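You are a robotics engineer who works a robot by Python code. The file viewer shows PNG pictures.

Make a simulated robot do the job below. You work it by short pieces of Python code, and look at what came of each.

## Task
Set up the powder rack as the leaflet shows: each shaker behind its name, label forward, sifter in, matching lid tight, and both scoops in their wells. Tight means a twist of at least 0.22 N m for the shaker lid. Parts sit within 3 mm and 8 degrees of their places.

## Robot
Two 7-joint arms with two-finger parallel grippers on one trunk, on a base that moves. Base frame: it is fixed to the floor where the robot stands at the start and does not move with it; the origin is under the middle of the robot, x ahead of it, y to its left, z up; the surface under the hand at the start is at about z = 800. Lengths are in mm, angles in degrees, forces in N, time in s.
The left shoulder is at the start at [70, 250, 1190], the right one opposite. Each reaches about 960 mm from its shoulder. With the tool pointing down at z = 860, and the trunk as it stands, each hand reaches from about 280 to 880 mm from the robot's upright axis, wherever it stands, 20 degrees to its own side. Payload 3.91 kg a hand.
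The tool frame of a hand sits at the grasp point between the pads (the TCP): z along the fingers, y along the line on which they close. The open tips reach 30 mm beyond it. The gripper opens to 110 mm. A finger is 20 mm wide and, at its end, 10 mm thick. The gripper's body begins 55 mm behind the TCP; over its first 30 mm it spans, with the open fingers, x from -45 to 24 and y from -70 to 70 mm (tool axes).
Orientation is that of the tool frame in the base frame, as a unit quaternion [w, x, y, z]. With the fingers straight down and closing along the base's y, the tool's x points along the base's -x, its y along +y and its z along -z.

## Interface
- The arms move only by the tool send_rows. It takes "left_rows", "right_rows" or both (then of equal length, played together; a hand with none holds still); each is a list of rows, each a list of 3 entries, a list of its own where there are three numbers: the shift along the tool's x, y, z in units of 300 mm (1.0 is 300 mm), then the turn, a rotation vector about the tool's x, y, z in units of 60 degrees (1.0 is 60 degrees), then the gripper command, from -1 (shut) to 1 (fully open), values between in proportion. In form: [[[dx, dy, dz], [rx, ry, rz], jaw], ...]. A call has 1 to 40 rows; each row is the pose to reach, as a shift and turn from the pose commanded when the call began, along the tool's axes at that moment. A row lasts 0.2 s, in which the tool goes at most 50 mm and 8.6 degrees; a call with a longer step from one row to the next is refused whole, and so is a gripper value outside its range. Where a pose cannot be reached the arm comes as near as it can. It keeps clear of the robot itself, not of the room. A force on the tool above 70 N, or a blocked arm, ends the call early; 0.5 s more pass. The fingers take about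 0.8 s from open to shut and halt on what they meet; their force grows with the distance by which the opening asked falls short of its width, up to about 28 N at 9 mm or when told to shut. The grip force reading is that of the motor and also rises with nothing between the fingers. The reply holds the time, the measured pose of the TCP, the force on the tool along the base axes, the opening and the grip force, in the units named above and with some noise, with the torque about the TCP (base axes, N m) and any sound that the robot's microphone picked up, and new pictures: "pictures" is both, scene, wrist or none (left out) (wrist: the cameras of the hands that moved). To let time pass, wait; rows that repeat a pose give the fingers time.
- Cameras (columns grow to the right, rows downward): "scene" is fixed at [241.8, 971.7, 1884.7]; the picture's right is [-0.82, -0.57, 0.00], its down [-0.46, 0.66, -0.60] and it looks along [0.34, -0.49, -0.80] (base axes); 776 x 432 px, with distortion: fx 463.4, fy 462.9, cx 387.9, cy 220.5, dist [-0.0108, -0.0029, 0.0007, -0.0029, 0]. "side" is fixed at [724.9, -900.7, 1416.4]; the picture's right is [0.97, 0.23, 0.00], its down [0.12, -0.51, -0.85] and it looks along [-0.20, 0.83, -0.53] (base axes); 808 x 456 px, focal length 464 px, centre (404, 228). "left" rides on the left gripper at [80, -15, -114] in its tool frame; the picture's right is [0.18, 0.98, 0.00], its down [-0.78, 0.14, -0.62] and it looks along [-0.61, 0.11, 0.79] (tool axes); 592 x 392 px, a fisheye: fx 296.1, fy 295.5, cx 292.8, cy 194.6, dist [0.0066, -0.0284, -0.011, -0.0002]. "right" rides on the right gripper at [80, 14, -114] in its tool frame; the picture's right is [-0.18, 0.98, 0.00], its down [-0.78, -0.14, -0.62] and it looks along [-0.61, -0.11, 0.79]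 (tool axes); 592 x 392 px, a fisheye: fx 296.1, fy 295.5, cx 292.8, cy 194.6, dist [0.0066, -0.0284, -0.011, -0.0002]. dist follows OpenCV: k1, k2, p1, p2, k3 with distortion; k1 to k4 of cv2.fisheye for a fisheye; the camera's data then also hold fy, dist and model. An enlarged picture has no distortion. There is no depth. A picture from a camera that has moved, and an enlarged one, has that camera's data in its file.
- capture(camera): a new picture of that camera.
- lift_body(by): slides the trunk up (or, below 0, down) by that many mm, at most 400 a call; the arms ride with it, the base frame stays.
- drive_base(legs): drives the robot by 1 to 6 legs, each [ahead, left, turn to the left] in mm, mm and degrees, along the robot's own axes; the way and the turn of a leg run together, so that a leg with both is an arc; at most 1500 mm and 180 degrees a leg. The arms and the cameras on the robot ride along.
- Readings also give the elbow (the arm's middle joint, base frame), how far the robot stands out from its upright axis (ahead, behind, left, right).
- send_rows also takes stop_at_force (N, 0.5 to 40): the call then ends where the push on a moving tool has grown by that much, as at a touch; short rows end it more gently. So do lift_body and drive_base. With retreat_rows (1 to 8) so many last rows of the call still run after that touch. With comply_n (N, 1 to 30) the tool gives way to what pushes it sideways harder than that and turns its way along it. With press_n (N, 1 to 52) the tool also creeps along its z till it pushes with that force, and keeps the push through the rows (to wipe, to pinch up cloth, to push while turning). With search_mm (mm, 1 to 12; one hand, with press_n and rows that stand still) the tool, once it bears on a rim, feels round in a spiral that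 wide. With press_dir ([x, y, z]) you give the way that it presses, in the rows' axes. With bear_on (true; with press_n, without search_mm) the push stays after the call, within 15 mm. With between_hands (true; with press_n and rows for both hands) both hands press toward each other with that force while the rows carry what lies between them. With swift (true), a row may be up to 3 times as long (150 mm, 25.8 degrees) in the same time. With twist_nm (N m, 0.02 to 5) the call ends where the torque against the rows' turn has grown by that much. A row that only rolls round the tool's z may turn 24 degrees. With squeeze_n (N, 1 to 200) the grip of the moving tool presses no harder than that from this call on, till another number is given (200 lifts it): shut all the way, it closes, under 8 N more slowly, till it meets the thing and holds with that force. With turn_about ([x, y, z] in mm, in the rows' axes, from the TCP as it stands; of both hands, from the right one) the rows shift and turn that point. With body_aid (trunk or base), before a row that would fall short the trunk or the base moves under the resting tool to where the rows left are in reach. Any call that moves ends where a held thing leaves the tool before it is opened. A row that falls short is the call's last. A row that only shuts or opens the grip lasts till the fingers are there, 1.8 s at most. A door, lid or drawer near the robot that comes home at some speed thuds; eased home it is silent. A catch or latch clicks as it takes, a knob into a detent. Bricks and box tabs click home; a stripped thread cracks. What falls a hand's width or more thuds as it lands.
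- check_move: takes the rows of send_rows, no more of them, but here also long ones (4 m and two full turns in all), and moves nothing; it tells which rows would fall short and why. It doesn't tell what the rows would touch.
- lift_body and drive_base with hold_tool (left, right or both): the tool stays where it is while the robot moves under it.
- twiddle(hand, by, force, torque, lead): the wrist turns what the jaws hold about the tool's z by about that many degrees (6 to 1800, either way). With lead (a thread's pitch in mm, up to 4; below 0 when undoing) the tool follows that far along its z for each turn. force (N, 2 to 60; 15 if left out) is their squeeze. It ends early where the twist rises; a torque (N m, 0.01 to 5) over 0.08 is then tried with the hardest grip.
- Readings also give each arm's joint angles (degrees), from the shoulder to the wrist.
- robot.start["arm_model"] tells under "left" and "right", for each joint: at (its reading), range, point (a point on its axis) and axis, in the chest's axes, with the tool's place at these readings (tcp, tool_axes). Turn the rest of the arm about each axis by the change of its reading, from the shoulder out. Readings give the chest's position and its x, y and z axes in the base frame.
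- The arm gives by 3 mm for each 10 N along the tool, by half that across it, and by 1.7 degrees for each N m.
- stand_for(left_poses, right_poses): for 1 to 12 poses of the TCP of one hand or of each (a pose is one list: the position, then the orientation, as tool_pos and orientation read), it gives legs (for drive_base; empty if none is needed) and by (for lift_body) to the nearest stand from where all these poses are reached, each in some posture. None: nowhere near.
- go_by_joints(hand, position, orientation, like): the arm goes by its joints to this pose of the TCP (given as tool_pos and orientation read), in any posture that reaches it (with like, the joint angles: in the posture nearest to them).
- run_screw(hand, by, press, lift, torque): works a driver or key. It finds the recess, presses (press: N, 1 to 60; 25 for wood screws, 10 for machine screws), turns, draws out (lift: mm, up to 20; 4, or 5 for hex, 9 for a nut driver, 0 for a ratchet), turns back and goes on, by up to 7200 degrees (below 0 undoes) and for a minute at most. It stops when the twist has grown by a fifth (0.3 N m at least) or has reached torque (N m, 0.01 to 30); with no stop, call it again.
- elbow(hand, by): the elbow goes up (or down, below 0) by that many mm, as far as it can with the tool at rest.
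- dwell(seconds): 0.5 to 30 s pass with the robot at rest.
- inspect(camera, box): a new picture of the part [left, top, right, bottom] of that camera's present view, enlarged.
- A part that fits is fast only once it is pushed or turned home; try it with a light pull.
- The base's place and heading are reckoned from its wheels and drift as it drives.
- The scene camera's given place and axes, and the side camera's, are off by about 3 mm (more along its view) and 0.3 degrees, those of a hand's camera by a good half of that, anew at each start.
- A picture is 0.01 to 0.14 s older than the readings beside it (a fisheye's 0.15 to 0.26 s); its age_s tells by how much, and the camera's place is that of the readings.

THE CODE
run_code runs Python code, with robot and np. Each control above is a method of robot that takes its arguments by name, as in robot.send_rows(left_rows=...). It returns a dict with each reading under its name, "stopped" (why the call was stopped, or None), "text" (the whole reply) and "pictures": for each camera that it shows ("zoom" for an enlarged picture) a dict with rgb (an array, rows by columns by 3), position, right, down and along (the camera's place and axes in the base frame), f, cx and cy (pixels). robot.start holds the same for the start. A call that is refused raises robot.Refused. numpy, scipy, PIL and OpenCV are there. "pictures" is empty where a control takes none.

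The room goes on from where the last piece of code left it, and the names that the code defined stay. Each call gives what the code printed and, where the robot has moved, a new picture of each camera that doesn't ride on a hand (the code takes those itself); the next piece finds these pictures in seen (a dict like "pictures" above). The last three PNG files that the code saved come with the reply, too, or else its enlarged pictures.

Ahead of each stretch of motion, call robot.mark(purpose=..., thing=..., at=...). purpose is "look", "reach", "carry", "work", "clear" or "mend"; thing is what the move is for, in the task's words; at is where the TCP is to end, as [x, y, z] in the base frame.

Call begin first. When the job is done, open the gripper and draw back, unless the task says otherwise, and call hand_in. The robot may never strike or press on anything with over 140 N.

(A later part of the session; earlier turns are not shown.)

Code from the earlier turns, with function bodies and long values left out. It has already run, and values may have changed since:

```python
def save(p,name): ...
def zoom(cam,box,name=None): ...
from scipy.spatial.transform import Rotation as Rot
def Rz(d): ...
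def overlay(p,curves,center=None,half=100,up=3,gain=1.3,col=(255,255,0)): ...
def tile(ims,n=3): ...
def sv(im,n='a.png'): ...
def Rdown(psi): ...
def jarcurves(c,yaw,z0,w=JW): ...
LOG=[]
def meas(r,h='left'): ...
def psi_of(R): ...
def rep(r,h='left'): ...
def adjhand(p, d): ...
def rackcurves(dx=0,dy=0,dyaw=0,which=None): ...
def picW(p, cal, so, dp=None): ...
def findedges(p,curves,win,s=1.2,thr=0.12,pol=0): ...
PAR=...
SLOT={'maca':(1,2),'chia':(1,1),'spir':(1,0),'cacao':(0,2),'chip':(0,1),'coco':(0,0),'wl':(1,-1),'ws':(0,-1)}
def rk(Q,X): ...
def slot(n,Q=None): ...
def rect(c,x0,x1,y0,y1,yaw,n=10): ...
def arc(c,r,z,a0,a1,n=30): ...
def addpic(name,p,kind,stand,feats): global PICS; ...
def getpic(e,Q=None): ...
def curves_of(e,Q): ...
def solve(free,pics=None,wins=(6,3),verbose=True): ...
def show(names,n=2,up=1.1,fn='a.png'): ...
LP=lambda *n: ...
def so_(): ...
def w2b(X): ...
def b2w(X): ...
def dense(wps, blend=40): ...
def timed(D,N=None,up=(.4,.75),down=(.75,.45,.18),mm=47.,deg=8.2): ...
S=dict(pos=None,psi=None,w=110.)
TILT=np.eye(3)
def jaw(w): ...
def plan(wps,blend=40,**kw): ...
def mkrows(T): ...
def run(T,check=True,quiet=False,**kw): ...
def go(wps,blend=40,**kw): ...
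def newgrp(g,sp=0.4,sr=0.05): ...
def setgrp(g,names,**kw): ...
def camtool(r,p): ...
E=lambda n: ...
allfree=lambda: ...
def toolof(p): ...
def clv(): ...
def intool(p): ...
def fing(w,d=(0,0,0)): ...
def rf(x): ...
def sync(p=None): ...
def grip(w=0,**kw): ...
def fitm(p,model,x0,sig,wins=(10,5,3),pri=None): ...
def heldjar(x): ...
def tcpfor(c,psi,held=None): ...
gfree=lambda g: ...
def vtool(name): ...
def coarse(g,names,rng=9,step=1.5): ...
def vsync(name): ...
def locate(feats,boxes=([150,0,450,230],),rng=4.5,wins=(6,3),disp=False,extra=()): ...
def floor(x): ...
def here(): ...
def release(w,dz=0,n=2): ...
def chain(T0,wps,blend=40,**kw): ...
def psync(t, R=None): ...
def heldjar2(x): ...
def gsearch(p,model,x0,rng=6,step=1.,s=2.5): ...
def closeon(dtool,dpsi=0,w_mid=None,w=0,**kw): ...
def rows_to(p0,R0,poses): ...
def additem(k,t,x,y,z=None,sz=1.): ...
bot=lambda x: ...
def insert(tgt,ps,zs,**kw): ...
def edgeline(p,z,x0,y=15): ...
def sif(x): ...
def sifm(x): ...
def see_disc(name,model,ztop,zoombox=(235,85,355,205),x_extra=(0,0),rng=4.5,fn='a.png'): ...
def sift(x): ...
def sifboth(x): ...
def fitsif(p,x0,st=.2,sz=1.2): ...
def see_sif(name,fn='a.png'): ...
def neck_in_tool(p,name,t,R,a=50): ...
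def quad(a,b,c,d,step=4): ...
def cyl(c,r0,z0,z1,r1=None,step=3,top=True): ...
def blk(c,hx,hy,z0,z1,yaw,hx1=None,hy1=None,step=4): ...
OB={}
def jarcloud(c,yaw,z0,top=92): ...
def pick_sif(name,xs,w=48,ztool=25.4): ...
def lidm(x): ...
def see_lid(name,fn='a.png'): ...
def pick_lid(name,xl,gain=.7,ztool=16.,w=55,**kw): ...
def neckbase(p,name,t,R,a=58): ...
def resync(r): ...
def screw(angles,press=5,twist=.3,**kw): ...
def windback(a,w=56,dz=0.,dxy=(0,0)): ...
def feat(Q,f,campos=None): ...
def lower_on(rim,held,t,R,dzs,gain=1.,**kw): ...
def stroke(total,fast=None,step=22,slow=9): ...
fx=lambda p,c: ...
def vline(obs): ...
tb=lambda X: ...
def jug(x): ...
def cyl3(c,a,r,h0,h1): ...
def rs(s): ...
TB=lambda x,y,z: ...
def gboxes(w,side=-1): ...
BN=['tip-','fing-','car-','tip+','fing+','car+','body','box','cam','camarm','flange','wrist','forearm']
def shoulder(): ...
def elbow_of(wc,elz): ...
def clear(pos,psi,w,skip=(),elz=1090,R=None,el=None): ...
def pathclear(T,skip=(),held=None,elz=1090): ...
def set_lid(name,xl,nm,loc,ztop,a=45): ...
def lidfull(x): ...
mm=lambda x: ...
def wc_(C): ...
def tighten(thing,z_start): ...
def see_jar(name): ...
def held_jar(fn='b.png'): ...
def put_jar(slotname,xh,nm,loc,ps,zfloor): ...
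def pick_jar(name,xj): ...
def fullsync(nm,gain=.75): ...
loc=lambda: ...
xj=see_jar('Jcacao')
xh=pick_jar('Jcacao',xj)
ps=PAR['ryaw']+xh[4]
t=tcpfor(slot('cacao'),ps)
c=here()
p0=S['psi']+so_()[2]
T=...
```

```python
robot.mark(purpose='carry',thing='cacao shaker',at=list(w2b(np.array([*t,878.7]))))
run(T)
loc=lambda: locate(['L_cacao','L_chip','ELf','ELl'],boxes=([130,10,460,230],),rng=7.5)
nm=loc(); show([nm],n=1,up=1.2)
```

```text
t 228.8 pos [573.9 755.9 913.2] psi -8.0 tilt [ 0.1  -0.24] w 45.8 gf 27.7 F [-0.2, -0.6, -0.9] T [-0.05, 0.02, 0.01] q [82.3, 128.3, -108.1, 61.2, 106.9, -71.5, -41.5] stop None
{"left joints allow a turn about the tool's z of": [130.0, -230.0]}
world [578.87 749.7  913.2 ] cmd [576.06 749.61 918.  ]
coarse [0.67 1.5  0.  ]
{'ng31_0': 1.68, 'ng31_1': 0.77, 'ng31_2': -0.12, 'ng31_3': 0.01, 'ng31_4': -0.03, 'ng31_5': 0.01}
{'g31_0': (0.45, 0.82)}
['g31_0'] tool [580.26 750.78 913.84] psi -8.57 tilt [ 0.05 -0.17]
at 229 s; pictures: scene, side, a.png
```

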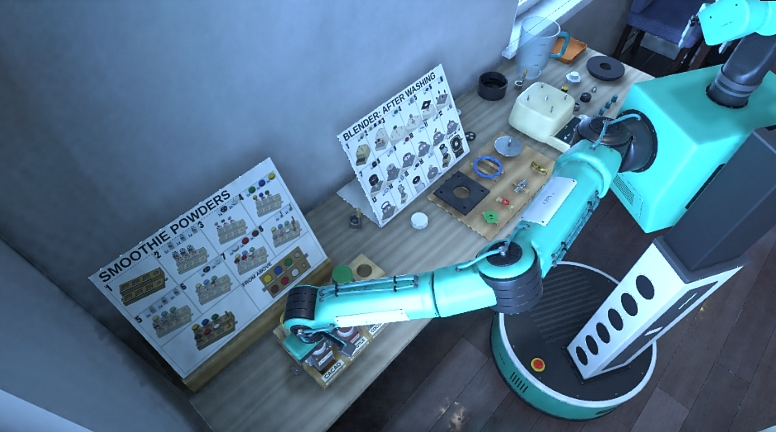

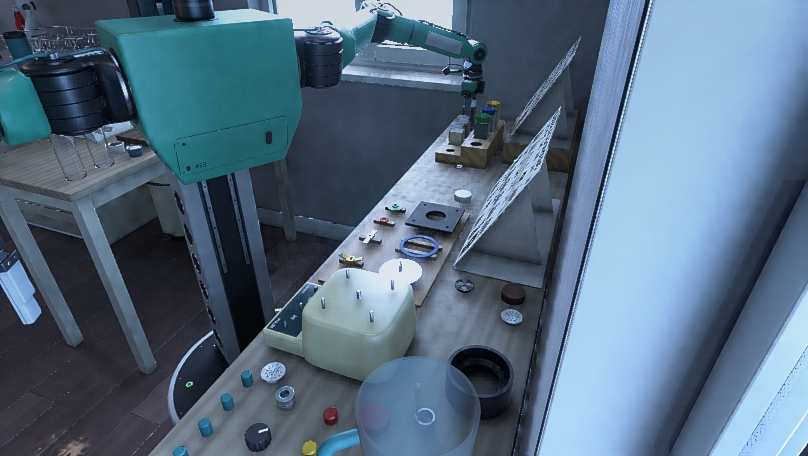

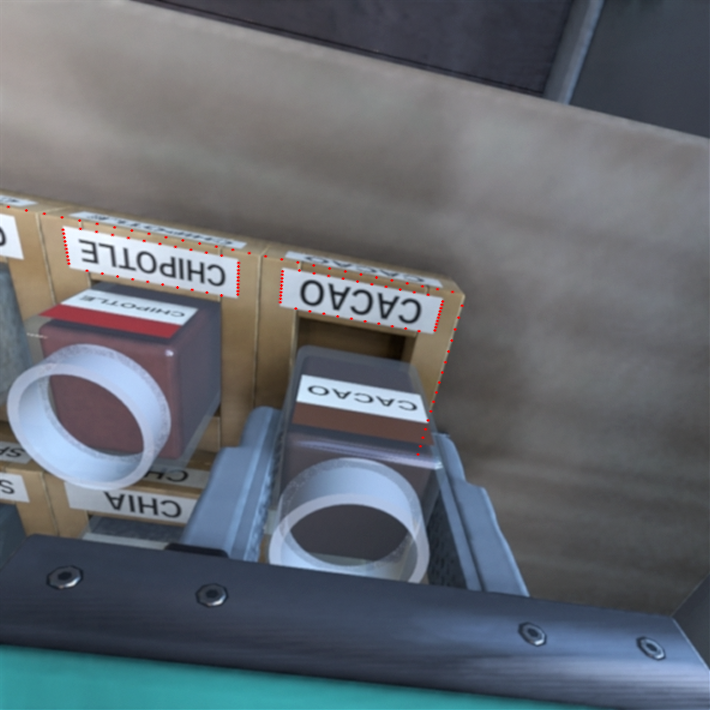

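```python
r=put_jar('cacao',xh,nm,loc,ps,812.8)
```

```text
fullsync [ 4.2   1.17 -4.16] [-0.17 -0.05 -0.19]
off [-4.35 -1.15]
t 229.9 pos [570.4 754.9 904.8] psi -7.6 tilt [-0.02 -0.34] w 45.8 gf 28.5 F [-0.2, 0.0, -1.0] T [0.0, -0.01, -0.01] q [82.8, 128.8, -109.2, 61.9, 106.7, -70.8, -40.8] stop None
{"left joints allow a turn about the tool's z of": [130.0, -230.0]}
world [575.36 748.72 904.8 ] cmd [576.78 749.86 906.65]
coarse [0.66 0.   1.5 ]
{'ng32_0': 0.34, 'ng32_1': 1.02, 'ng32_2': -0.66, 'ng32_3': 0.02, 'ng32_4': -0.0, 'ng32_5': 0.01}
{'g32_0': (0.48, 0.8)}
['g32_0'] tool [575.52 748.28 905.61] psi -8.13 tilt [-0.08 -0.31]
psync [-1.26 -1.58 -1.05]
rot err [-0.31  0.08  0.26]
off [0.39 1.35]
t 231.7 pos [570.5 754.9 878. ] psi -7.7 tilt [-0.01 -0.11] w 45.8 gf 28.1 F [0.9, 2.9, -0.1] T [0.13, 0.0, -0.05] q [85.9, 127.7, -113.2, 60.4, 106.1, -68.6, -41.1] stop None
{"left joints allow a turn about the tool's z of": [130.0, -230.0]}
world [575.46 748.72 878.  ] cmd [575.81 749.3  876.74]
coarse [0.67 1.5  0.  ]
{'ng33_0': 0.83, 'ng33_1': -0.13, 'ng33_2': 0.58, 'ng33_3': -0.01, 'ng33_4': -0.01, 'ng33_5': -0.02}
{'g33_0': (0.34, 0.71)}
['g33_0'] tool [576.06 748.76 879.7 ] psi -7.97 tilt [-0.06  0.04]
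rim [575.73 748.67 905.76] pocket [575.7  749.54 836.72]
at 232 s; pictures: scene, side, a.png
```

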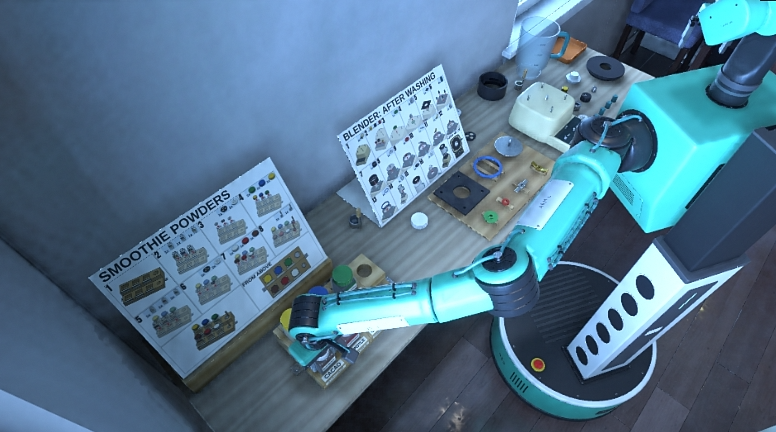

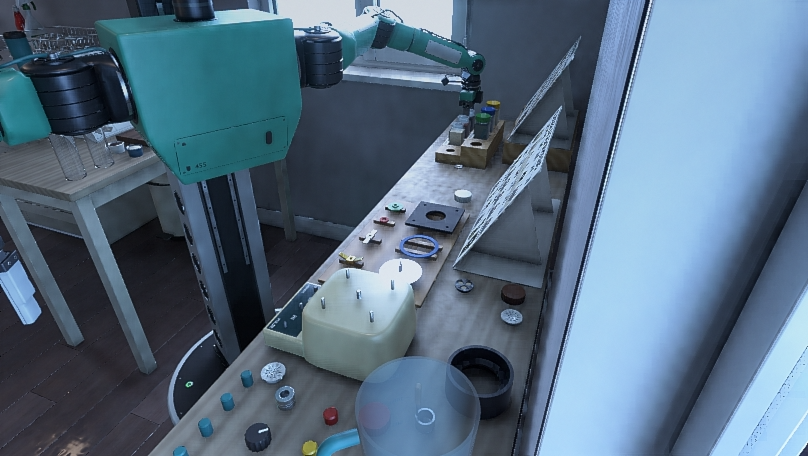

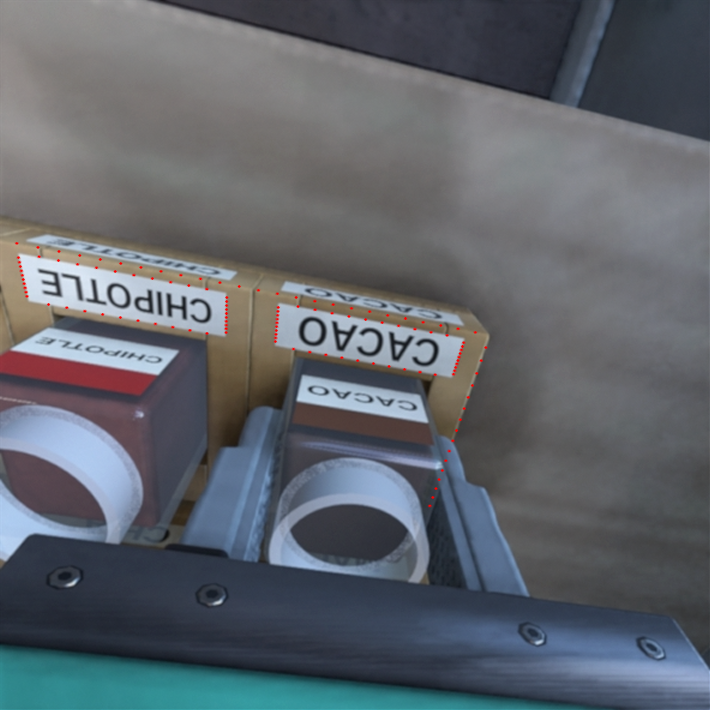

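```python
OB['Rcacao']=jarcloud(slot('cacao'),-8,813,94)
print(BN)
for nme in ['W3','brown','K2']:
    m=np.array([PAR[nme+'x'],PAR[nme+'y'],836. if nme!='brown' else 834.])
    for elz in (1080,1150,1220,1300,1380):
        try:
            print(nme,elz,np.round(elbow_of(m+[0,0,190],elz)),clear(m,-8,52,(nme,),elz)[:3])
        except Exception as e: print(e)
print(LOG[-1]['left_elbow'],b2w(np.array(LOG[-1]['left_elbow'])))
```

```text
['tip-', 'fing-', 'car-', 'tip+', 'fing+', 'car+', 'body', 'box', 'cam', 'camarm', 'flange', 'wrist', 'forearm']
W3 1080 [ 657.  145. 1080.] [('blLeaf', (0.0, 'forearm')), ('brown', (7.2, 'tip+')), ('wall', (15.8, 'wrist'))]
W3 1150 [ 670.  131. 1150.] [('blLeaf', (0.0, 'forearm')), ('brown', (7.2, 'tip+')), ('wall', (16.3, 'wrist'))]
W3 1220 [ 669.   95. 1220.] [('blLeaf', (3.3, 'forearm')), ('brown', (7.2, 'tip+')), ('wall', (15.6, 'wrist'))]
W3 1300 [ 630.    2. 1300.] [('brown', (7.2, 'tip+')), ('wall', (15.6, 'wrist')), ('blLeaf', (34.7, 'forearm'))]
W3 1380 [ 584.  -72. 1317.] [('brown', (7.2, 'tip+')), ('wall', (20.9, 'wrist')), ('blLeaf', (53.9, 'forearm'))]
brown 1080 [ 651.  210. 1080.] [('blLeaf', (0.0, 'forearm')), ('W3', (11.0, 'tip-')), ('wall', (24.5, 'wrist'))]
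brown 1150 [ 668.  196. 1150.] [('blLeaf', (0.0, 'forearm')), ('W3', (11.0, 'tip-')), ('wall', (25.0, 'wrist'))]
brown 1220 [ 672.  162. 1220.] [('blLeaf', (0.0, 'forearm')), ('W3', (11.0, 'tip-')), ('wall', (24.7, 'wrist'))]
brown 1300 [ 653.   80. 1300.] [('blLeaf', (0.0, 'forearm')), ('W3', (11.0, 'tip-')), ('wall', (23.7, 'wrist'))]
brown 1380 [ 598.  -38. 1336.] [('blLeaf', (0.0, 'wrist')), ('W3', (11.0, 'tip-')), ('wall', (32.0, 'wrist'))]
K2 1080 [ 646.  238. 1080.] [('blLeaf', (0.0, 'body')), ('brown', (68.2, 'tip+')), ('W3', (82.3, 'tip-'))]
K2 1150 [ 664.  221. 1150.] [('blLeaf', (0.0, 'body')), ('brown', (68.2, 'tip+')), ('W3', (82.3, 'tip-'))]
K2 1220 [ 670.  188. 1220.] [('blLeaf', (0.0, 'body')), ('brown', (68.2, 'tip+')), ('W3', (82.3, 'tip-'))]
K2 1300 [ 657.  121. 1300.] [('blLeaf', (0.0, 'body')), ('brown', (68.2, 'tip+')), ('W3', (82.3, 'tip-'))]
K2 1380 [ 567.  -56. 1374.] [('blLeaf', (0.0, 'body')), ('brown', (68.2, 'tip+')), ('W3', (82.3, 'tip-'))]
[292.8, 548.6, 1198.0] [ 296.24  544.48 1198.  ]
at 232 s; pictures: none, as the robot has not moved
```

```python
def Rlean(psi,a): return Rdown(psi)@Rot.from_rotvec([0,np.radians(a),0]).as_matrix()
print(Rlean(-8,10)[:,2])
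am=robot.start['arm_model']['left']; print(am if len(str(am))<2500 else str(am)[:2500])
print(shoulder())
L_=OB['blLeaf']@Rz(-8)   # table frame
for z in (810,850,900,950,1000,1050):
    s=L_[(abs(L_[:,2]-z)<4)&(L_[:,1]<30)]; print(z,np.unique(np.round(s[:,0]/5)*5))
for nme,zt,dt,w in [('W3',811.2,25.4,50),('brown',818.7,16,57),('K2',811.2,25.4,50)]:
    m=np.array([PAR[nme+'x'],PAR[nme+'y'],zt]); print(nme,m@Rz(-8))
    for elz in (1080,1200,1280):
        res=[]
        for psi in range(-180,180,10):
            for a in (-25,-20,-15,-10,0,10,15,20,25):
                R=Rlean(psi,a); pos=m-R[:,2]*dt
                c_=clear(pos,psi,w,(nme,),elz,R=R)
                big=[v for k,v in c_ if k in('blLeaf','wall','blender','collar')][0]
                res.append((big[0],psi,a,big[1],c_[0]))
        for a0 in (0,10,15,20,25):
            print(elz,a0,sorted([r for r in res if abs(r[2])==a0],key=lambda r:-r[0])[:3])
```

```text
0.0013], [0.0072, 0.0013, -1.0]]}
[ 272.43  146.42 1192.75]
810 [645. 650.]
850 [670.]
900 [695. 700.]
950 [725.]
1000 [755.]
1050 [780.]
W3 [792.48 -93.77 811.2 ]
1080 0 [(0.0, -180, 0, 'forearm', ('blLeaf', (0.0, 'forearm'))), (0.0, -170, 0, 'forearm', ('blLeaf', (0.0, 'forearm'))), (0.0, -160, 0, 'forearm', ('blLeaf', (0.0, 'forearm')))]
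1080 10 [(4.4, -150, 10, 'forearm', ('blLeaf', (4.4, 'forearm'))), (4.4, 20, -10, 'forearm', ('blLeaf', (4.4, 'forearm'))), (4.4, 30, -10, 'forearm', ('blLeaf', (4.4, 'forearm')))]
1080 15 [(14.2, 20, -15, 'forearm', ('brown', (7.4, 'tip+'))), (13.8, -150, 15, 'forearm', ('brown', (9.2, 'tip-'))), (13.8, 30, -15, 'forearm', ('brown', (9.2, 'tip+')))]
1080 20 [(22.9, 20, -20, 'forearm', ('brown', (7.4, 'tip+'))), (22.7, 10, -20, 'forearm', ('brown', (8.1, 'tip+'))), (22.3, -150, 20, 'forearm', ('brown', (9.1, 'tip-')))]
1080 25 [(30.6, -160, 25, 'forearm', ('brown', (7.3, 'tip-'))), (30.0, -170, 25, 'cam', ('brown', (8.1, 'tip-'))), (29.6, -150, 25, 'forearm', ('brown', (9.1, 'tip-')))]
1200 0 [(0.0, -180, 0, 'forearm', ('blLeaf', (0.0, 'forearm'))), (0.0, -170, 0, 'forearm', ('blLeaf', (0.0, 'forearm'))), (0.0, -160, 0, 'forearm', ('blLeaf', (0.0, 'forearm')))]
1200 10 [(22.9, 30, -10, 'forearm', ('brown', (9.3, 'tip+'))), (22.0, 40, -10, 'body', ('brown', (13.1, 'tip+'))), (21.9, 20, -10, 'forearm', ('brown', (7.5, 'tip+')))]
1200 15 [(33.9, 30, -15, 'forearm', ('brown', (9.2, 'tip+'))), (32.6, 20, -15, 'forearm', ('brown', (7.4, 'tip+'))), (30.6, 10, -15, 'forearm', ('brown', (8.1, 'tip+')))]
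1200 20 [(39.5, 30, -20, 'body', ('brown', (9.1, 'tip+'))), (34.0, 0, -20, 'cam', ('brown', (9.0, 'tip+'))), (33.0, 20, -20, 'cam', ('brown', (7.4, 'tip+')))]
1200 25 [(40.0, -10, -25, 'forearm', ('brown', (5.9, 'fing+'))), (36.5, -150, 25, 'cam', ('brown', (9.1, 'tip-'))), (36.2, -140, 25, 'body', ('brown', (12.7, 'tip-')))]
1280 0 [(14.9, -40, 0, 'wrist', ('brown', (14.0, 'tip+'))), (14.9, -30, 0, 'wrist', ('brown', (10.0, 'tip+'))), (14.9, -20, 0, 'wrist', ('brown', (7.8, 'tip+')))]
1280 10 [(39.6, 0, -10, 'forearm', ('brown', (9.0, 'tip+'))), (38.7, 10, -10, 'box', ('brown', (8.1, 'tip+'))), (35.9, 20, -10, 'body', ('brown', (7.5, 'tip+')))]
1280 15 [(43.0, 0, -15, 'cam', ('brown', (9.0, 'tip+'))), (42.8, 10, -15, 'cam', ('brown', (8.1, 'tip+'))), (42.4, -10, -15, 'forearm', ('brown', (7.9, 'tip+')))]
1280 20 [(49.9, -10, -20, 'forearm', ('brown', (7.2, 'fing+'))), (41.2, -20, -20, 'forearm', ('brown', (6.4, 'tip+'))), (39.5, 30, -20, 'body', ('brown', (9.1, 'tip+')))]
1280 25 [(53.0, -10, -25, 'cam', ('brown', (5.9, 'fing+'))), (43.7, -20, -25, 'body', ('brown', (5.4, 'fing+'))), (36.5, -150, 25, 'cam', ('brown', (9.1, 'tip-')))]
brown [783.81 -27.07 818.7 ]
1080 0 [(0.0, -180, 0, 'forearm', ('blLeaf', (0.0, 'forearm'))), (0.0, -170, 0, 'forearm', ('blLeaf', (0.0, 'forearm'))), (0.0, -160, 0, 'forearm', ('blLeaf', (0.0, 'forearm')))]
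1080 10 [(0.0, -180, -10, 'forearm', ('blLeaf', (0.0, 'forearm'))), (0.0, -180, 10, 'forearm', ('blLeaf', (0.0, 'forearm'))), (0.0, -170, -10, 'forearm', ('blLeaf', (0.0, 'forearm')))]
1080 15 [(0.0, -180, -15, 'forearm', ('blLeaf', (0.0, 'forearm'))), (0.0, -180, 15, 'forearm', ('blLeaf', (0.0, 'forearm'))), (0.0, -170, -15, 'forearm', ('blLeaf', (0.0, 'forearm')))]
1080 20 [(9.0, -160, 20, 'tip-', ('blLeaf', (9.0, 'tip-'))), (9.0, 20, -20, 'tip+', ('blLeaf', (9.0, 'tip+'))), (7.5, -150, 20, 'forearm', ('blLeaf', (7.5, 'forearm')))]
1080 25 [(12.3, -140, 25, 'forearm', ('blLeaf', (12.3, 'forearm'))), (12.3, 40, -25, 'forearm', ('blLeaf', (12.3, 'forearm'))), (10.7, -150, 25, 'tip-', ('blLeaf', (10.7, 'tip-')))]
1200 0 [(0.0, -180, 0, 'forearm', ('blLeaf', (0.0, 'forearm'))), (0.0, -170, 0, 'forearm', ('blLeaf', (0.0, 'forearm'))), (0.0, -160, 0, 'forearm', ('blLeaf', (0.0, 'forearm')))]
1200 10 [(0.0, -180, -10, 'forearm', ('blLeaf', (0.0, 'forearm'))), (0.0, -180, 10, 'forearm', ('blLeaf', (0.0, 'forearm'))), (0.0, -170, -10, 'forearm', ('blLeaf', (0.0, 'forearm')))]
1200 15 [(6.8, -150, 15, 'forearm', ('blLeaf', (6.8, 'forearm'))), (6.8, 30, -15, 'forearm', ('blLeaf', (6.8, 'forearm'))), (6.6, -160, 15, 'forearm', ('blLeaf', (6.6, 'forearm')))]
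1200 20 [(14.5, -130, 20, 'forearm', ('blLeaf', (14.5, 'forearm'))), (14.5, 50, -20, 'forearm', ('blLeaf', (14.5, 'forearm'))), (13.0, -140, 20, 'tip-', ('blLeaf', (13.0, 'tip-')))]
1200 25 [(20.4, 60, -25, 'forearm', ('blLeaf', (20.4, 'forearm'))), (16.4, 50, -25, 'tip+', ('blLeaf', (16.4, 'tip+'))), (16.2, 70, -25, 'forearm', ('blLeaf', (16.2, 'forearm')))]
1280 0 [(0.0, -180, 0, 'forearm', ('blLeaf', (0.0, 'forearm'))), (0.0, -170, 0, 'forearm', ('blLeaf', (0.0, 'forearm'))), (0.0, -160, 0, 'forearm', ('blLeaf', (0.0, 'forearm')))]
1280 10 [(6.9, -130, 10, 'forearm', ('blLeaf', (6.9, 'forearm'))), (6.9, 50, -10, 'forearm', ('blLeaf', (6.9, 'forearm'))), (6.7, -140, 10, 'forearm', ('blLeaf', (6.7, 'forearm')))]
1280 15 [(20.1, 60, -15, 'forearm', ('blLeaf', (20.1, 'forearm'))), (18.7, 70, -15, 'forearm', ('blLeaf', (18.7, 'forearm'))), (17.2, -130, 15, 'tip-', ('blLeaf', (17.2, 'tip-')))]
1280 20 [(23.2, 70, -20, 'body', ('wall', (23.2, 'body'))), (21.3, 60, -20, 'tip+', ('blLeaf', (21.3, 'tip+'))), (21.3, 80, -20, 'body', ('wall', (21.3, 'body')))]
1280 25 [(24.9, 70, -25, 'body', ('wall', (24.9, 'body'))), (21.7, 80, -25, 'body', ('wall', (21.7, 'body'))), (20.9, 60, -25, 'tip+', ('blLeaf', (20.9, 'tip+')))]
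K2 [682.94 -33.09 811.2 ]
1080 0 [(24.8, -90, 0, 'body', ('blLeaf', (24.8, 'body'))), (19.8, -100, 0, 'camarm', ('blLeaf', (19.8, 'camarm'))), (15.8, -80, 0, 'body', ('blLeaf', (15.8, 'body')))]
1080 10 [(33.7, -90, 10, 'camarm', ('blLeaf', (33.7, 'camarm'))), (33.7, -80, 10, 'tip+', ('blLeaf', (33.7, 'tip+'))), (28.3, -70, 10, 'body', ('blLeaf', (28.3, 'body')))]
1080 15 [(37.1, -90, 15, 'camarm', ('brown', (36.2, 'fing+'))), (34.6, 80, -15, 'box', ('blLeaf', (34.6, 'box'))), (32.7, -100, 15, 'camarm', ('blLeaf', (32.7, 'camarm')))]
1080 20 [(40.9, -100, 20, 'cam', ('brown', (37.7, 'fing+'))), (40.0, 80, -20, 'camarm', ('brown', (37.7, 'fing-'))), (37.3, -90, 20, 'forearm', ('brown', (36.1, 'fing+')))]
1080 25 [(42.2, -100, 25, 'tip-', ('brown', (38.1, 'fing+'))), (36.5, -110, 25, 'tip-', ('blLeaf', (36.5, 'tip-'))), (36.5, -90, 25, 'forearm', ('brown', (35.9, 'fing+')))]
1200 0 [(24.8, -90, 0, 'body', ('blLeaf', (24.8, 'body'))), (19.8, -100, 0, 'camarm', ('blLeaf', (19.8, 'camarm'))), (15.8, -80, 0, 'body', ('blLeaf', (15.8, 'body')))]
1200 10 [(33.7, -90, 10, 'camarm', ('blLeaf', (33.7, 'camarm'))), (33.7, -80, 10, 'tip+', ('blLeaf', (33.7, 'tip+'))), (28.3, -70, 10, 'body', ('blLeaf', (28.3, 'body')))]
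1200 15 [(37.1, -90, 15, 'camarm', ('brown', (36.2, 'fing+'))), (34.6, 80, -15, 'box', ('blLeaf', (34.6, 'box'))), (33.6, -80, 15, 'tip+', ('blLeaf', (33.6, 'tip+')))]
1200 20 [(40.9, -100, 20, 'cam', ('brown', (37.7, 'fing+'))), (40.0, 80, -20, 'camarm', ('brown', (37.7, 'fing-'))), (39.1, -90, 20, 'tip+', ('brown', (36.1, 'fing+')))]
1200 25 [(42.2, -100, 25, 'tip-', ('brown', (38.1, 'fing+'))), (39.3, -90, 25, 'tip+', ('brown', (35.9, 'fing+'))), (39.3, 90, -25, 'tip-', ('brown', (35.9, 'fing-')))]
1280 0 [(24.8, -90, 0, 'body', ('blLeaf', (24.8, 'body'))), (19.8, -100, 0, 'camarm', ('blLeaf', (19.8, 'camarm'))), (15.8, -80, 0, 'body', ('blLeaf', (15.8, 'body')))]
1280 10 [(33.7, -90, 10, 'camarm', ('blLeaf', (33.7, 'camarm'))), (33.7, -80, 10, 'tip+', ('blLeaf', (33.7, 'tip+'))), (28.3, -70, 10, 'body', ('blLeaf', (28.3, 'body')))]
1280 15 [(37.1, -90, 15, 'camarm', ('brown', (36.2, 'fing+'))), (34.6, 80, -15, 'box', ('blLeaf', (34.6, 'box'))), (33.6, -80, 15, 'tip+', ('blLeaf', (33.6, 'tip+')))]
1280 20 [(40.9, -100, 20, 'cam', ('brown', (37.7, 'fing+'))), (40.0, 80, -20, 'camarm', ('brown', (37.7, 'fing-'))), (39.1, -90, 20, 'tip+', ('brown', (36.1, 'fing+')))]
1280 25 [(42.2, -100, 25, 'tip-', ('brown', (38.1, 'fing+'))), (39.3, -90, 25, 'tip+', ('brown', (35.9, 'fing+'))), (39.3, 90, -25, 'tip-', ('brown', (35.9, 'fing-')))]
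at 232 s; pictures: none, as the robot has not moved
```

```python
for j in am['joints'] if 'joints' in am else []: print(j)
pd_=fx(zoom('side',[430,90,590,340]),'d')
pts=[OB['blLeaf'][::7],OB['W3'][::3],OB['brown'][::5],OB['K2'][::3]]
sv(overlay(pd_,pts,up=1.2,col=(255,0,0)),'a.png')
```

```text
at 232 s; pictures: a.png
```

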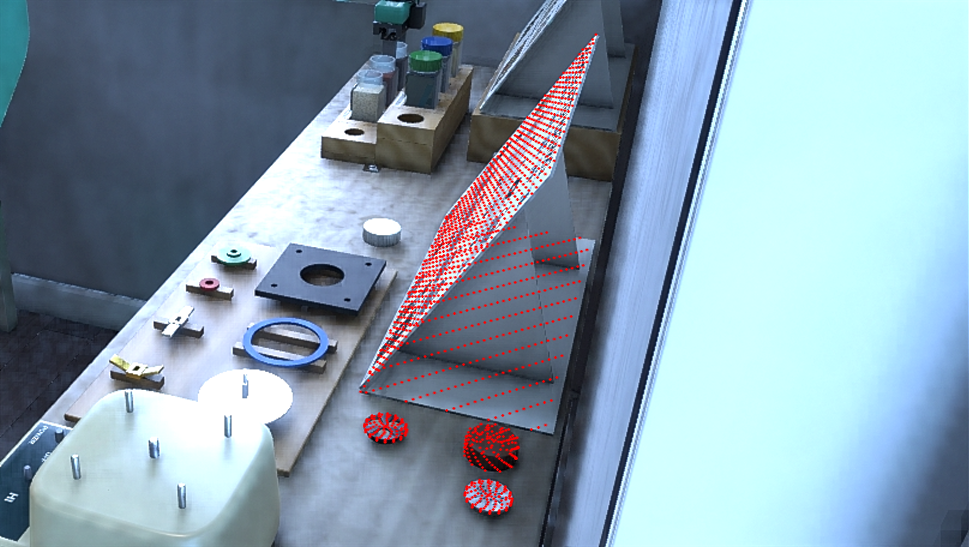

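```python
S['lean']=0.; PIV=np.array([0,0,25.4])
def Ry_(a): return Rot.from_rotvec([0,np.radians(a),0]).as_matrix()
def realof(pv,Rv,a):
    R=Rv@Ry_(a); return np.array(pv)+Rv@PIV-R@PIV,R
def virtof(p,R,a):
    Rv=R@Ry_(-a); return np.array(p)+R@PIV-Rv@PIV,Rv
if 'toolof_real' not in globals(): toolof_real=toolof; meas_real=meas
def toolof(p): return virtof(*toolof_real(p),p.get('lean',S['lean']))
def meas(r,h='left'):
    return virtof(*meas_real(r,h),S['lean']) if h=='left' else meas_real(r,h)
def zoom(cam,box,name=None):
    r=robot.inspect(camera=cam,box=box); p=dict(r['pictures']['zoom']); p['lean']=S['lean']
    if name: save(p,name)
    return p
def mkrows(T):
    return rows_to(*realof(S['pos'],S['R'],S['lean']),[(*realof(w2b(t[:3]),TILT@Rdown(t[3]-so_()[2]),t[5] if len(t)>5 else S['lean']),jaw(t[4])) for t in T])
def run(T,check=True,quiet=False,**kw):
    T=np.array(T); r=None
    for i in range(0,len(T),40):
        t=T[i:i+40]; rows=mkrows(t)
        if check:
            c=robot.check_move(left_rows=rows)
            if 'would fall short' in c['text']: raise RuntimeError(c['text'])
        r=robot.send_rows(left_rows=rows,**kw); LOG.append(r)
        S.update(pos=w2b(t[-1,:3]),psi=t[-1,3]-so_()[2],w=t[-1,4]); S['R']=TILT@Rdown(S['psi'])
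        if T.shape[1]>5: S['lean']=t[-1,5]
        if r['stopped']:
            print('STOPPED',r['stopped']); resync(r); break
    if not quiet: rep(r); print('world',b2w(meas(r)[0]),'cmd',b2w(S['pos']),'elbow',b2w(np.array(r['left_elbow'])))
    return r
def withlean(T,a1,i0,i1,a0=None):
    T=np.array(T,float)[:,:5]; a0=S['lean'] if a0 is None else a0
    u=np.clip((np.arange(len(T))-i0)/(i1-i0),0,1); return np.c_[T,a0+(a1-a0)*(3*u*u-2*u**3)]
def steps(T):
    P=[realof(here(),Rdown(S['psi']+so_()[2]),S['lean'])]+[realof(t[:3],Rdown(t[3]),t[5] if len(t)>5 else S['lean']) for t in T]
    d=[np.linalg.norm(b[0]-a[0]) for a,b in zip(P[:-1],P[1:])]; g=[np.degrees(Rot.from_matrix(a[1].T@b[1]).magnitude()) for a,b in zip(P[:-1],P[1:])]
    print('rows',len(T),'max step %.1f mm %.1f deg'%(max(d),max(g)))
def pathclear(T,skip=(),held=None,elz=1090,lim=30):
    T=np.array(T); best={}
    if T.shape[1]==5: T=np.c_[T,np.full(len(T),S['lean'])]
    for a,b in zip(T[:-1],T[1:]):
        for f in(.5,1):
            t=a+(b-a)*f; w=t[4] if t[4]>0 else (held[0] if held else 40)
            p,R=realof(t[:3],Rdown(t[3]),t[5])
            res=clear(p,t[3],w,skip,elz=max(elz,t[2]+120),R=R)
            if held:
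                for k,Pc in OB.items():
                    if k in skip: continue
                    X=Pc-t[:3]; d=np.hypot(np.maximum(np.hypot(X[:,0],X[:,1])-held[1],0),np.maximum(np.maximum(-held[2]-X[:,2],X[:,2]-30),0)).min(); res.append((k,(round(float(d),1),'held')))
            for k,v in res:
                if k not in best or v[0]<best[k][0]: best[k]=(*v,np.round(t[:4]).tolist())
    print('clearance',sorted([(k,v) for k,v in best.items() if v[0]<lim],key=lambda a:a[1][0])); return min(v[0] for v in best.values())
m=np.array([PAR['W3x'],PAR['W3y'],PAR['zS']])
for psi in (-170,-160,-150,-140,-130):
  for a in (20,25):
    p,R=realof(m+[0,0,25.4],Rdown(psi),a); print(psi,a,clear(p,psi,52,('W3',),1060,R=R)[:4])
for psi in (10,20,30,40,50):
  for a in (-20,-25):
    p,R=realof(m+[0,0,25.4],Rdown(psi),a); print(psi,a,clear(p,psi,52,('W3',),1060,R=R)[:4])
print(OB['collar'].min(0),OB['collar'].max(0))
```

```text
-170 20 [('brown', (7.1, 'tip-')), ('wall', (17.1, 'cam')), ('blLeaf', (21.3, 'forearm')), ('K2', (65.3, 'fing-'))]
-170 25 [('brown', (7.1, 'tip-')), ('blLeaf', (29.2, 'forearm')), ('wall', (30.0, 'cam')), ('K2', (63.4, 'fing-'))]
-160 20 [('brown', (6.5, 'tip-')), ('wall', (20.4, 'cam')), ('blLeaf', (21.4, 'forearm')), ('K2', (62.0, 'fing-'))]
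-160 25 [('brown', (6.4, 'tip-')), ('blLeaf', (28.9, 'forearm')), ('wall', (32.6, 'cam')), ('collar', (59.7, 'body'))]
-150 20 [('brown', (8.4, 'tip-')), ('blLeaf', (20.5, 'forearm')), ('wall', (25.2, 'cam')), ('K2', (60.7, 'fing-'))]
-150 25 [('brown', (8.3, 'tip-')), ('blLeaf', (27.7, 'forearm')), ('wall', (36.5, 'cam')), ('collar', (58.3, 'body'))]
-140 20 [('brown', (12.4, 'tip-')), ('blLeaf', (19.1, 'forearm')), ('wall', (31.5, 'cam')), ('K2', (61.4, 'fing-'))]
-140 25 [('brown', (12.3, 'tip-')), ('blLeaf', (25.9, 'forearm')), ('wall', (36.3, 'body')), ('K2', (60.9, 'fing-'))]
-130 20 [('blLeaf', (17.1, 'forearm')), ('brown', (17.7, 'tip-')), ('wall', (24.6, 'body')), ('K2', (64.1, 'fing-'))]
-130 25 [('brown', (17.6, 'tip-')), ('blLeaf', (23.8, 'forearm')), ('wall', (28.5, 'body')), ('collar', (61.3, 'box'))]
10 -20 [('brown', (7.1, 'tip+')), ('blLeaf', (21.3, 'forearm')), ('blender', (30.8, 'cam')), ('wall', (50.9, 'tip-'))]
10 -25 [('brown', (7.1, 'tip+')), ('blender', (17.9, 'cam')), ('blLeaf', (29.2, 'forearm')), ('wall', (50.9, 'tip-'))]
20 -20 [('brown', (6.5, 'tip+')), ('blLeaf', (21.4, 'forearm')), ('blender', (33.0, 'cam')), ('wall', (45.9, 'tip-'))]
20 -25 [('brown', (6.4, 'tip+')), ('blender', (19.9, 'cam')), ('blLeaf', (28.9, 'forearm')), ('wall', (45.9, 'tip-'))]
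30 -20 [('brown', (8.4, 'tip+')), ('blLeaf', (20.5, 'forearm')), ('wall', (39.5, 'body')), ('blender', (42.6, 'cam'))]
30 -25 [('brown', (8.3, 'tip+')), ('blLeaf', (27.7, 'forearm')), ('blender', (31.9, 'cam')), ('wall', (41.7, 'tip-'))]
40 -20 [('brown', (12.4, 'tip+')), ('blLeaf', (19.1, 'forearm')), ('wall', (31.7, 'body')), ('collar', (47.5, 'cam'))]
40 -25 [('brown', (12.3, 'tip+')), ('blLeaf', (25.9, 'forearm')), ('wall', (36.3, 'body')), ('collar', (36.3, 'cam'))]
50 -20 [('blLeaf', (17.1, 'forearm')), ('brown', (17.7, 'tip+')), ('wall', (24.6, 'body')), ('collar', (42.0, 'cam'))]
50 -25 [('brown', (17.6, 'tip+')), ('blLeaf', (23.8, 'forearm')), ('wall', (28.5, 'body')), ('collar', (29.0, 'cam'))]
[ 671.52 -439.    800.8 ] [ 777.5 -333.   852. ]
at 232 s; pictures: none, as the robot has not moved
```

```python
fullsync(nm); c=here(); ps=S['psi']+so_()[2]
m=np.array([PAR['W3x'],PAR['W3y']])
T0=release(56,2,2)
T=chain(T0,[[c[0],c[1],965,ps,56,.8],[c[0]-25,c[1]-60,1000,ps-6,56],[545,150,1000,-85,56],[610,-170,965,-135,56],[m[0]-25,m[1]-18,895,-140,56],[*m,863,-140,56,.6]],blend=[30,40,120,70,25])
T=withlean(T,22,8,len(T)-9); steps(T)
pathclear(T[3:],skip=('Rcacao',),elz=1060)
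print(np.round(T[::3]))
print(robot.check_move(left_rows=mkrows(T))['text'][:600])
```

```text
fullsync [ 4.45  1.48 37.11] [-0.17 -0.05 -0.19]
rows 32 max step 46.6 mm 7.1 deg
clearance [('W3', (20.4, 'tip-', [772.0, -203.0, 863.0, -140.0])), ('brown', (21.4, 'tip-', [772.0, -203.0, 863.0, -140.0])), ('blLeaf', (28.6, 'forearm', [772.0, -203.0, 863.0, -140.0]))]
[[ 580.  751.  916.   -9.   56.    0.]
 [ 578.  746.  958.   -9.   56.    0.]
 [ 554.  628. 1000.  -23.   56.    0.]
 [ 551.  491. 1000.  -41.   56.    0.]
 [ 549.  354. 1000.  -58.   56.    4.]
 [ 548.  218.  999.  -76.   56.   10.]
 [ 560.   82.  992.  -96.   56.   16.]
 [ 586.  -52.  978. -117.   56.   21.]
 [ 635. -173.  952. -135.   56.   22.]
 [ 745. -217.  893. -140.   56.   22.]
 [ 771. -204.  864. -140.   56.   22.]]
every row is in reach
at 232 s; pictures: scene, side
```

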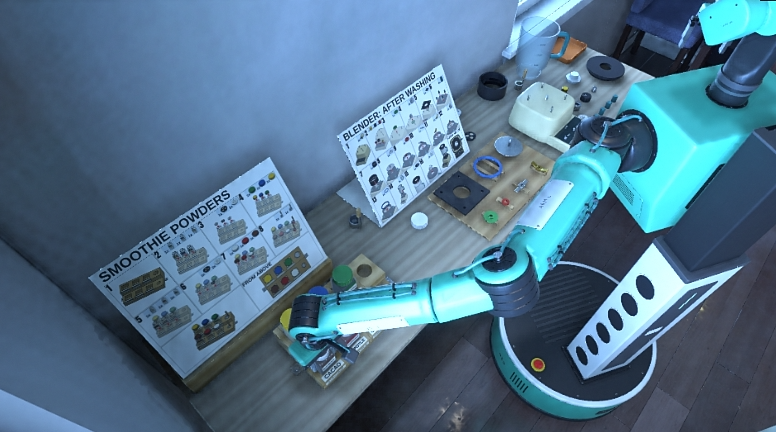

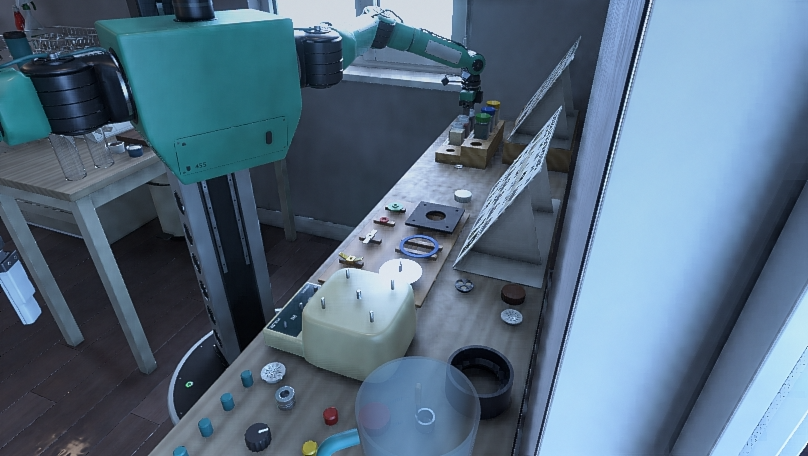

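```python
nm=loc(); fullsync(nm); c=here(); ps=S['psi']+so_()[2]; print(c,ps,b2w(meas(LOG[-1])[0]))
assert abs(c[2]-879.5)<1.5
T0=release(56,2,2)
T=chain(T0,[[c[0],c[1],965,ps,56,.8],[c[0]-25,c[1]-60,1000,ps-6,56],[545,150,1000,-85,56],[610,-170,965,-135,56],[m[0]-25,m[1]-18,895,-140,56],[*m,863,-140,56,.6]],blend=[30,40,120,70,25])
T=withlean(T,22,8,len(T)-9); steps(T)
assert pathclear(T[3:],skip=('Rcacao',),elz=1060)>8
robot.mark(purpose='reach',thing='white sifter',at=list(w2b(np.array([*m,838.]))))
run(T)
zz=zoom('left',[130,10,460,230]); save(zz,'b.png')
```

```text
coarse [0.67 1.5  0.  ]
{'ng34_0': 0.83, 'ng34_1': -0.13, 'ng34_2': 0.59, 'ng34_3': -0.01, 'ng34_4': -0.01, 'ng34_5': -0.02}
{'g34_0': (0.33, 0.71)}
['g34_0'] tool [576.05 748.77 879.71] psi -7.97 tilt [-0.06  0.04]
fullsync [ -4.21  -2.02 -34.13] [0.16 0.09 0.55]
[576.05 748.77 879.71] -8.107844011006968 [575.46 748.72 878.  ]
rows 33 max step 46.4 mm 7.1 deg
clearance [('Rchip', (14.9, 'tip-', [575.0, 746.0, 942.0, -8.0])), ('W3', (20.4, 'tip-', [772.0, -203.0, 863.0, -140.0])), ('brown', (21.4, 'tip-', [772.0, -203.0, 863.0, -140.0])), ('blLeaf', (28.6, 'forearm', [772.0, -203.0, 863.0, -140.0]))]
t 239.4 pos [ 775.23 -195.22  862.76] psi -139.5 tilt [ 0.15 -0.08] w 55.8 gf 0.1 F [-0.4, -0.2, 0.3] T [0.02, 0.0, 0.0] q [84.5, 34.1, -104.0, 83.1, 69.8, -86.3, -48.9] stop None
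{"left joints allow a turn about the tool's z of": [120.0, -230.0]}
world [ 773.16 -202.88  862.76] cmd [ 771.72 -203.15  863.  ] elbow [ 673.36   99.68 1152.  ]
at 239 s; pictures: scene, side, b.png
```

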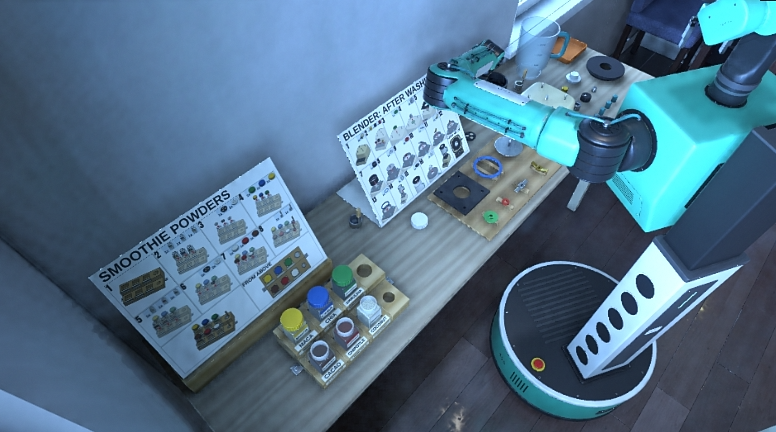

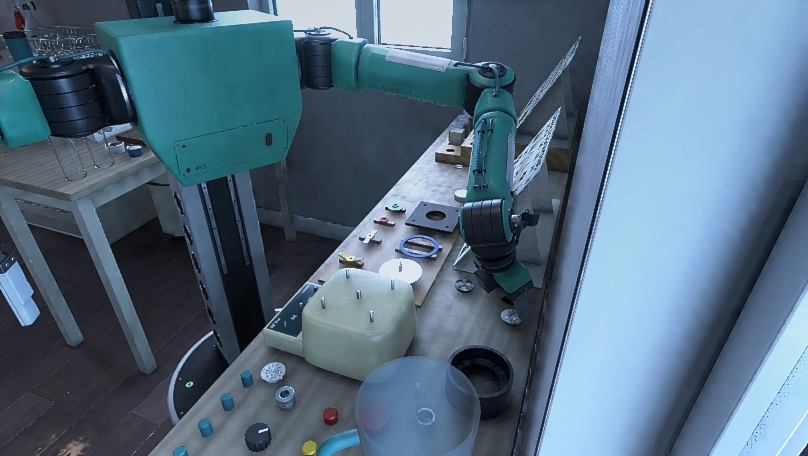

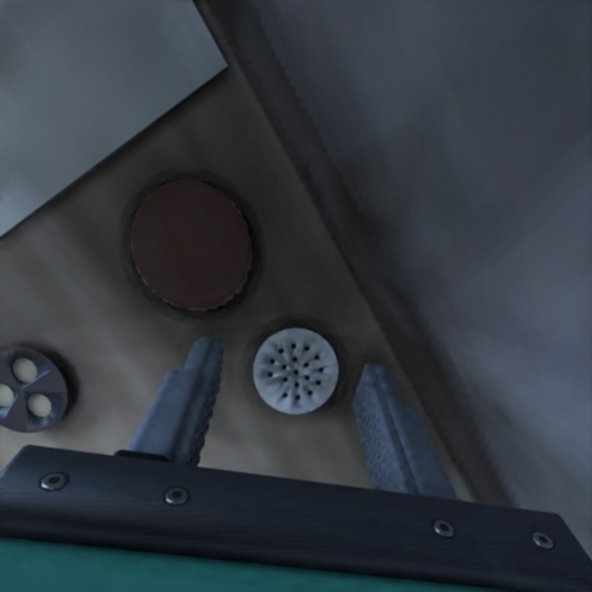

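```python
def siftop(x):
    R=Rot.from_rotvec(np.radians([x[3],x[4],0])).as_matrix()
    return [C@R.T+x[:3] for C in [arc([0,0],19.88,0.2,0,355,90)]]
zz=zoom('left',[240,80,350,190]); p=intool(zz); t,R=toolof(zz); t=b2w(t); R=Rz(so_()[2])@R
x0=np.r_[R.T@(np.array([PAR['W3x'],PAR['W3y'],PAR['zS']])-t),0,0]; print('expect',x0[:3],p['position'])
xs=fitm(p,siftop,gsearch(p,siftop,x0,4.5,.75),[2,2,1.5,.1,.1],wins=(9,5,3),pri=x0)
pw=intool(zz); 
zb=zoom('left',[170,70,300,200]); pb=intool(zb); xb0=np.r_[R.T@(np.array([PAR['brownx'],PAR['browny'],PAR['zC']])-t),0,0]
lt=lambda x:[arc(x,23.4,x[2]+.4,0,355,90)]
xb=fitm(pb,lt,gsearch(pb,lt,xb0[:3],4.5,.75),[2,2,.5],wins=(9,5,3),pri=xb0[:3]); print('brown',xb0[:3],t+R@xb,'W3',t+R@xs[:3])
sv(tile([overlay(p,siftop(xs),up=1,gain=1.8,col=(255,0,0)),overlay(pb,lt(xb),up=1,gain=2.2,col=(255,0,0))],2),'a.png')
print({k:round(v,2) for k,v in PAR.items() if k[0]=='R'})
```

```text
expect [ 0.24  1.18 51.39] [  20.87  -14.36 -132.41]
fit [ 0.91  4.04 50.43 -0.   -0.  ] med 0.24 ok 1.00
fit [ 43.66 -45.89  43.81] med 0.98 ok 0.36
brown [ 44.12 -49.77  43.83] [ 774.56 -139.16  818.71] W3 [ 774.07 -204.89  812.15]
{'Rmacax': 659.27, 'Rmacay': 736.81, 'Rmacaz': 939.22, 'Rchiax': 648.63, 'Rchiay': 661.9, 'Rchiaz': 938.79, 'Rspirx': np.float64(636.7), 'Rspiry': np.float64(587.3), 'Rspirz': 939.0, 'Rcocox': 555.16, 'Rcocoy': 598.69, 'Rcocoz': 905.0, 'Rchipx': 564.61, 'Rchipy': 673.62, 'Rchipz': 905.0, 'Rcacaox': 575.73, 'Rcacaoy': 748.67, 'Rcacaoz': 905.0}
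at 239 s; pictures: a.png
```

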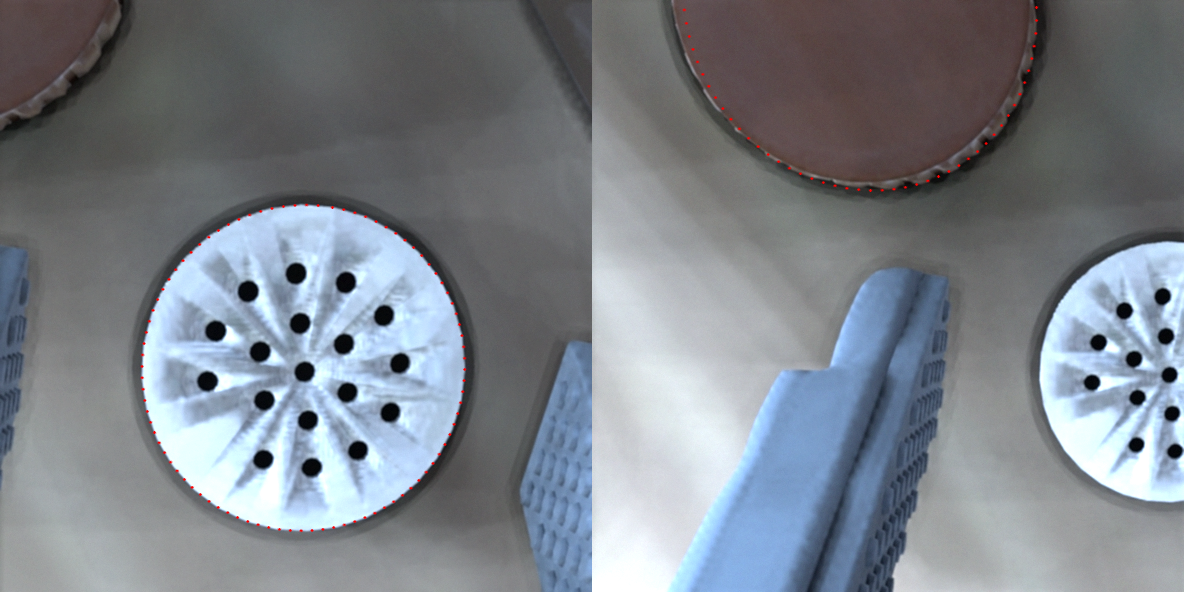

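```python
zs=zoom('scene',[280,285,410,385]); save(zs,'a.png')
```

```text
at 239 s; pictures: a.png
```

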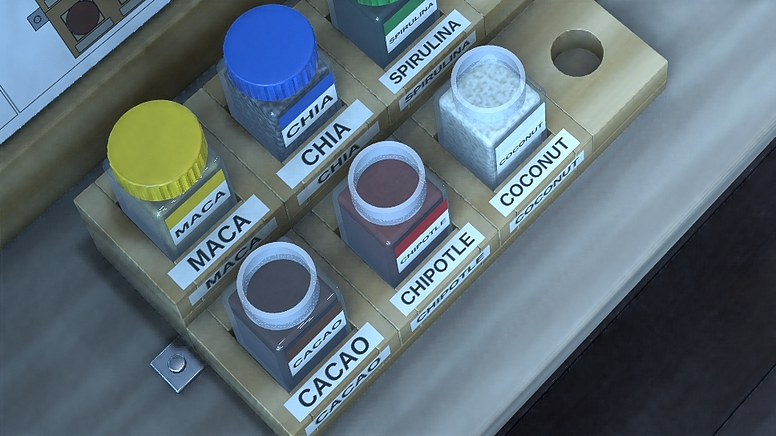

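```python
ps_=fx(zs,'s'); cs=[]
for k in ('Rcacao','Rchip','Rcoco'):
    x0=np.array([PAR[k+'x'],PAR[k+'y'],905.])
    mm=lambda x:[arc(x,19.95,x[2],-120,50,40),arc(x,17.13,x[2],60,230,40)]
    x=fitm(ps_,mm,x0,[1.5,1.5,.1],wins=(4,3)); print(k,x-x0); cs+=mm(x)
sv(overlay(ps_,cs+[C for f in ['L_cacao','L_chip','L_coco','ws','ELf','ELl'] for C in feat(PAR,f,ps_['position'])],up=1.6,gain=1.1,col=(255,0,0)),'a.png')
```

```text
fit [576.28 748.86 905.  ] med 0.22 ok 1.00
Rcacao [ 0.55  0.19 -0.  ]
fit [565.19 673.84 905.  ] med 0.24 ok 1.00
Rchip [0.58 0.22 0.  ]
fit [555.03 598.85 905.  ] med 0.22 ok 0.99
Rcoco [-0.12  0.16 -0.  ]
at 239 s; pictures: a.png
```

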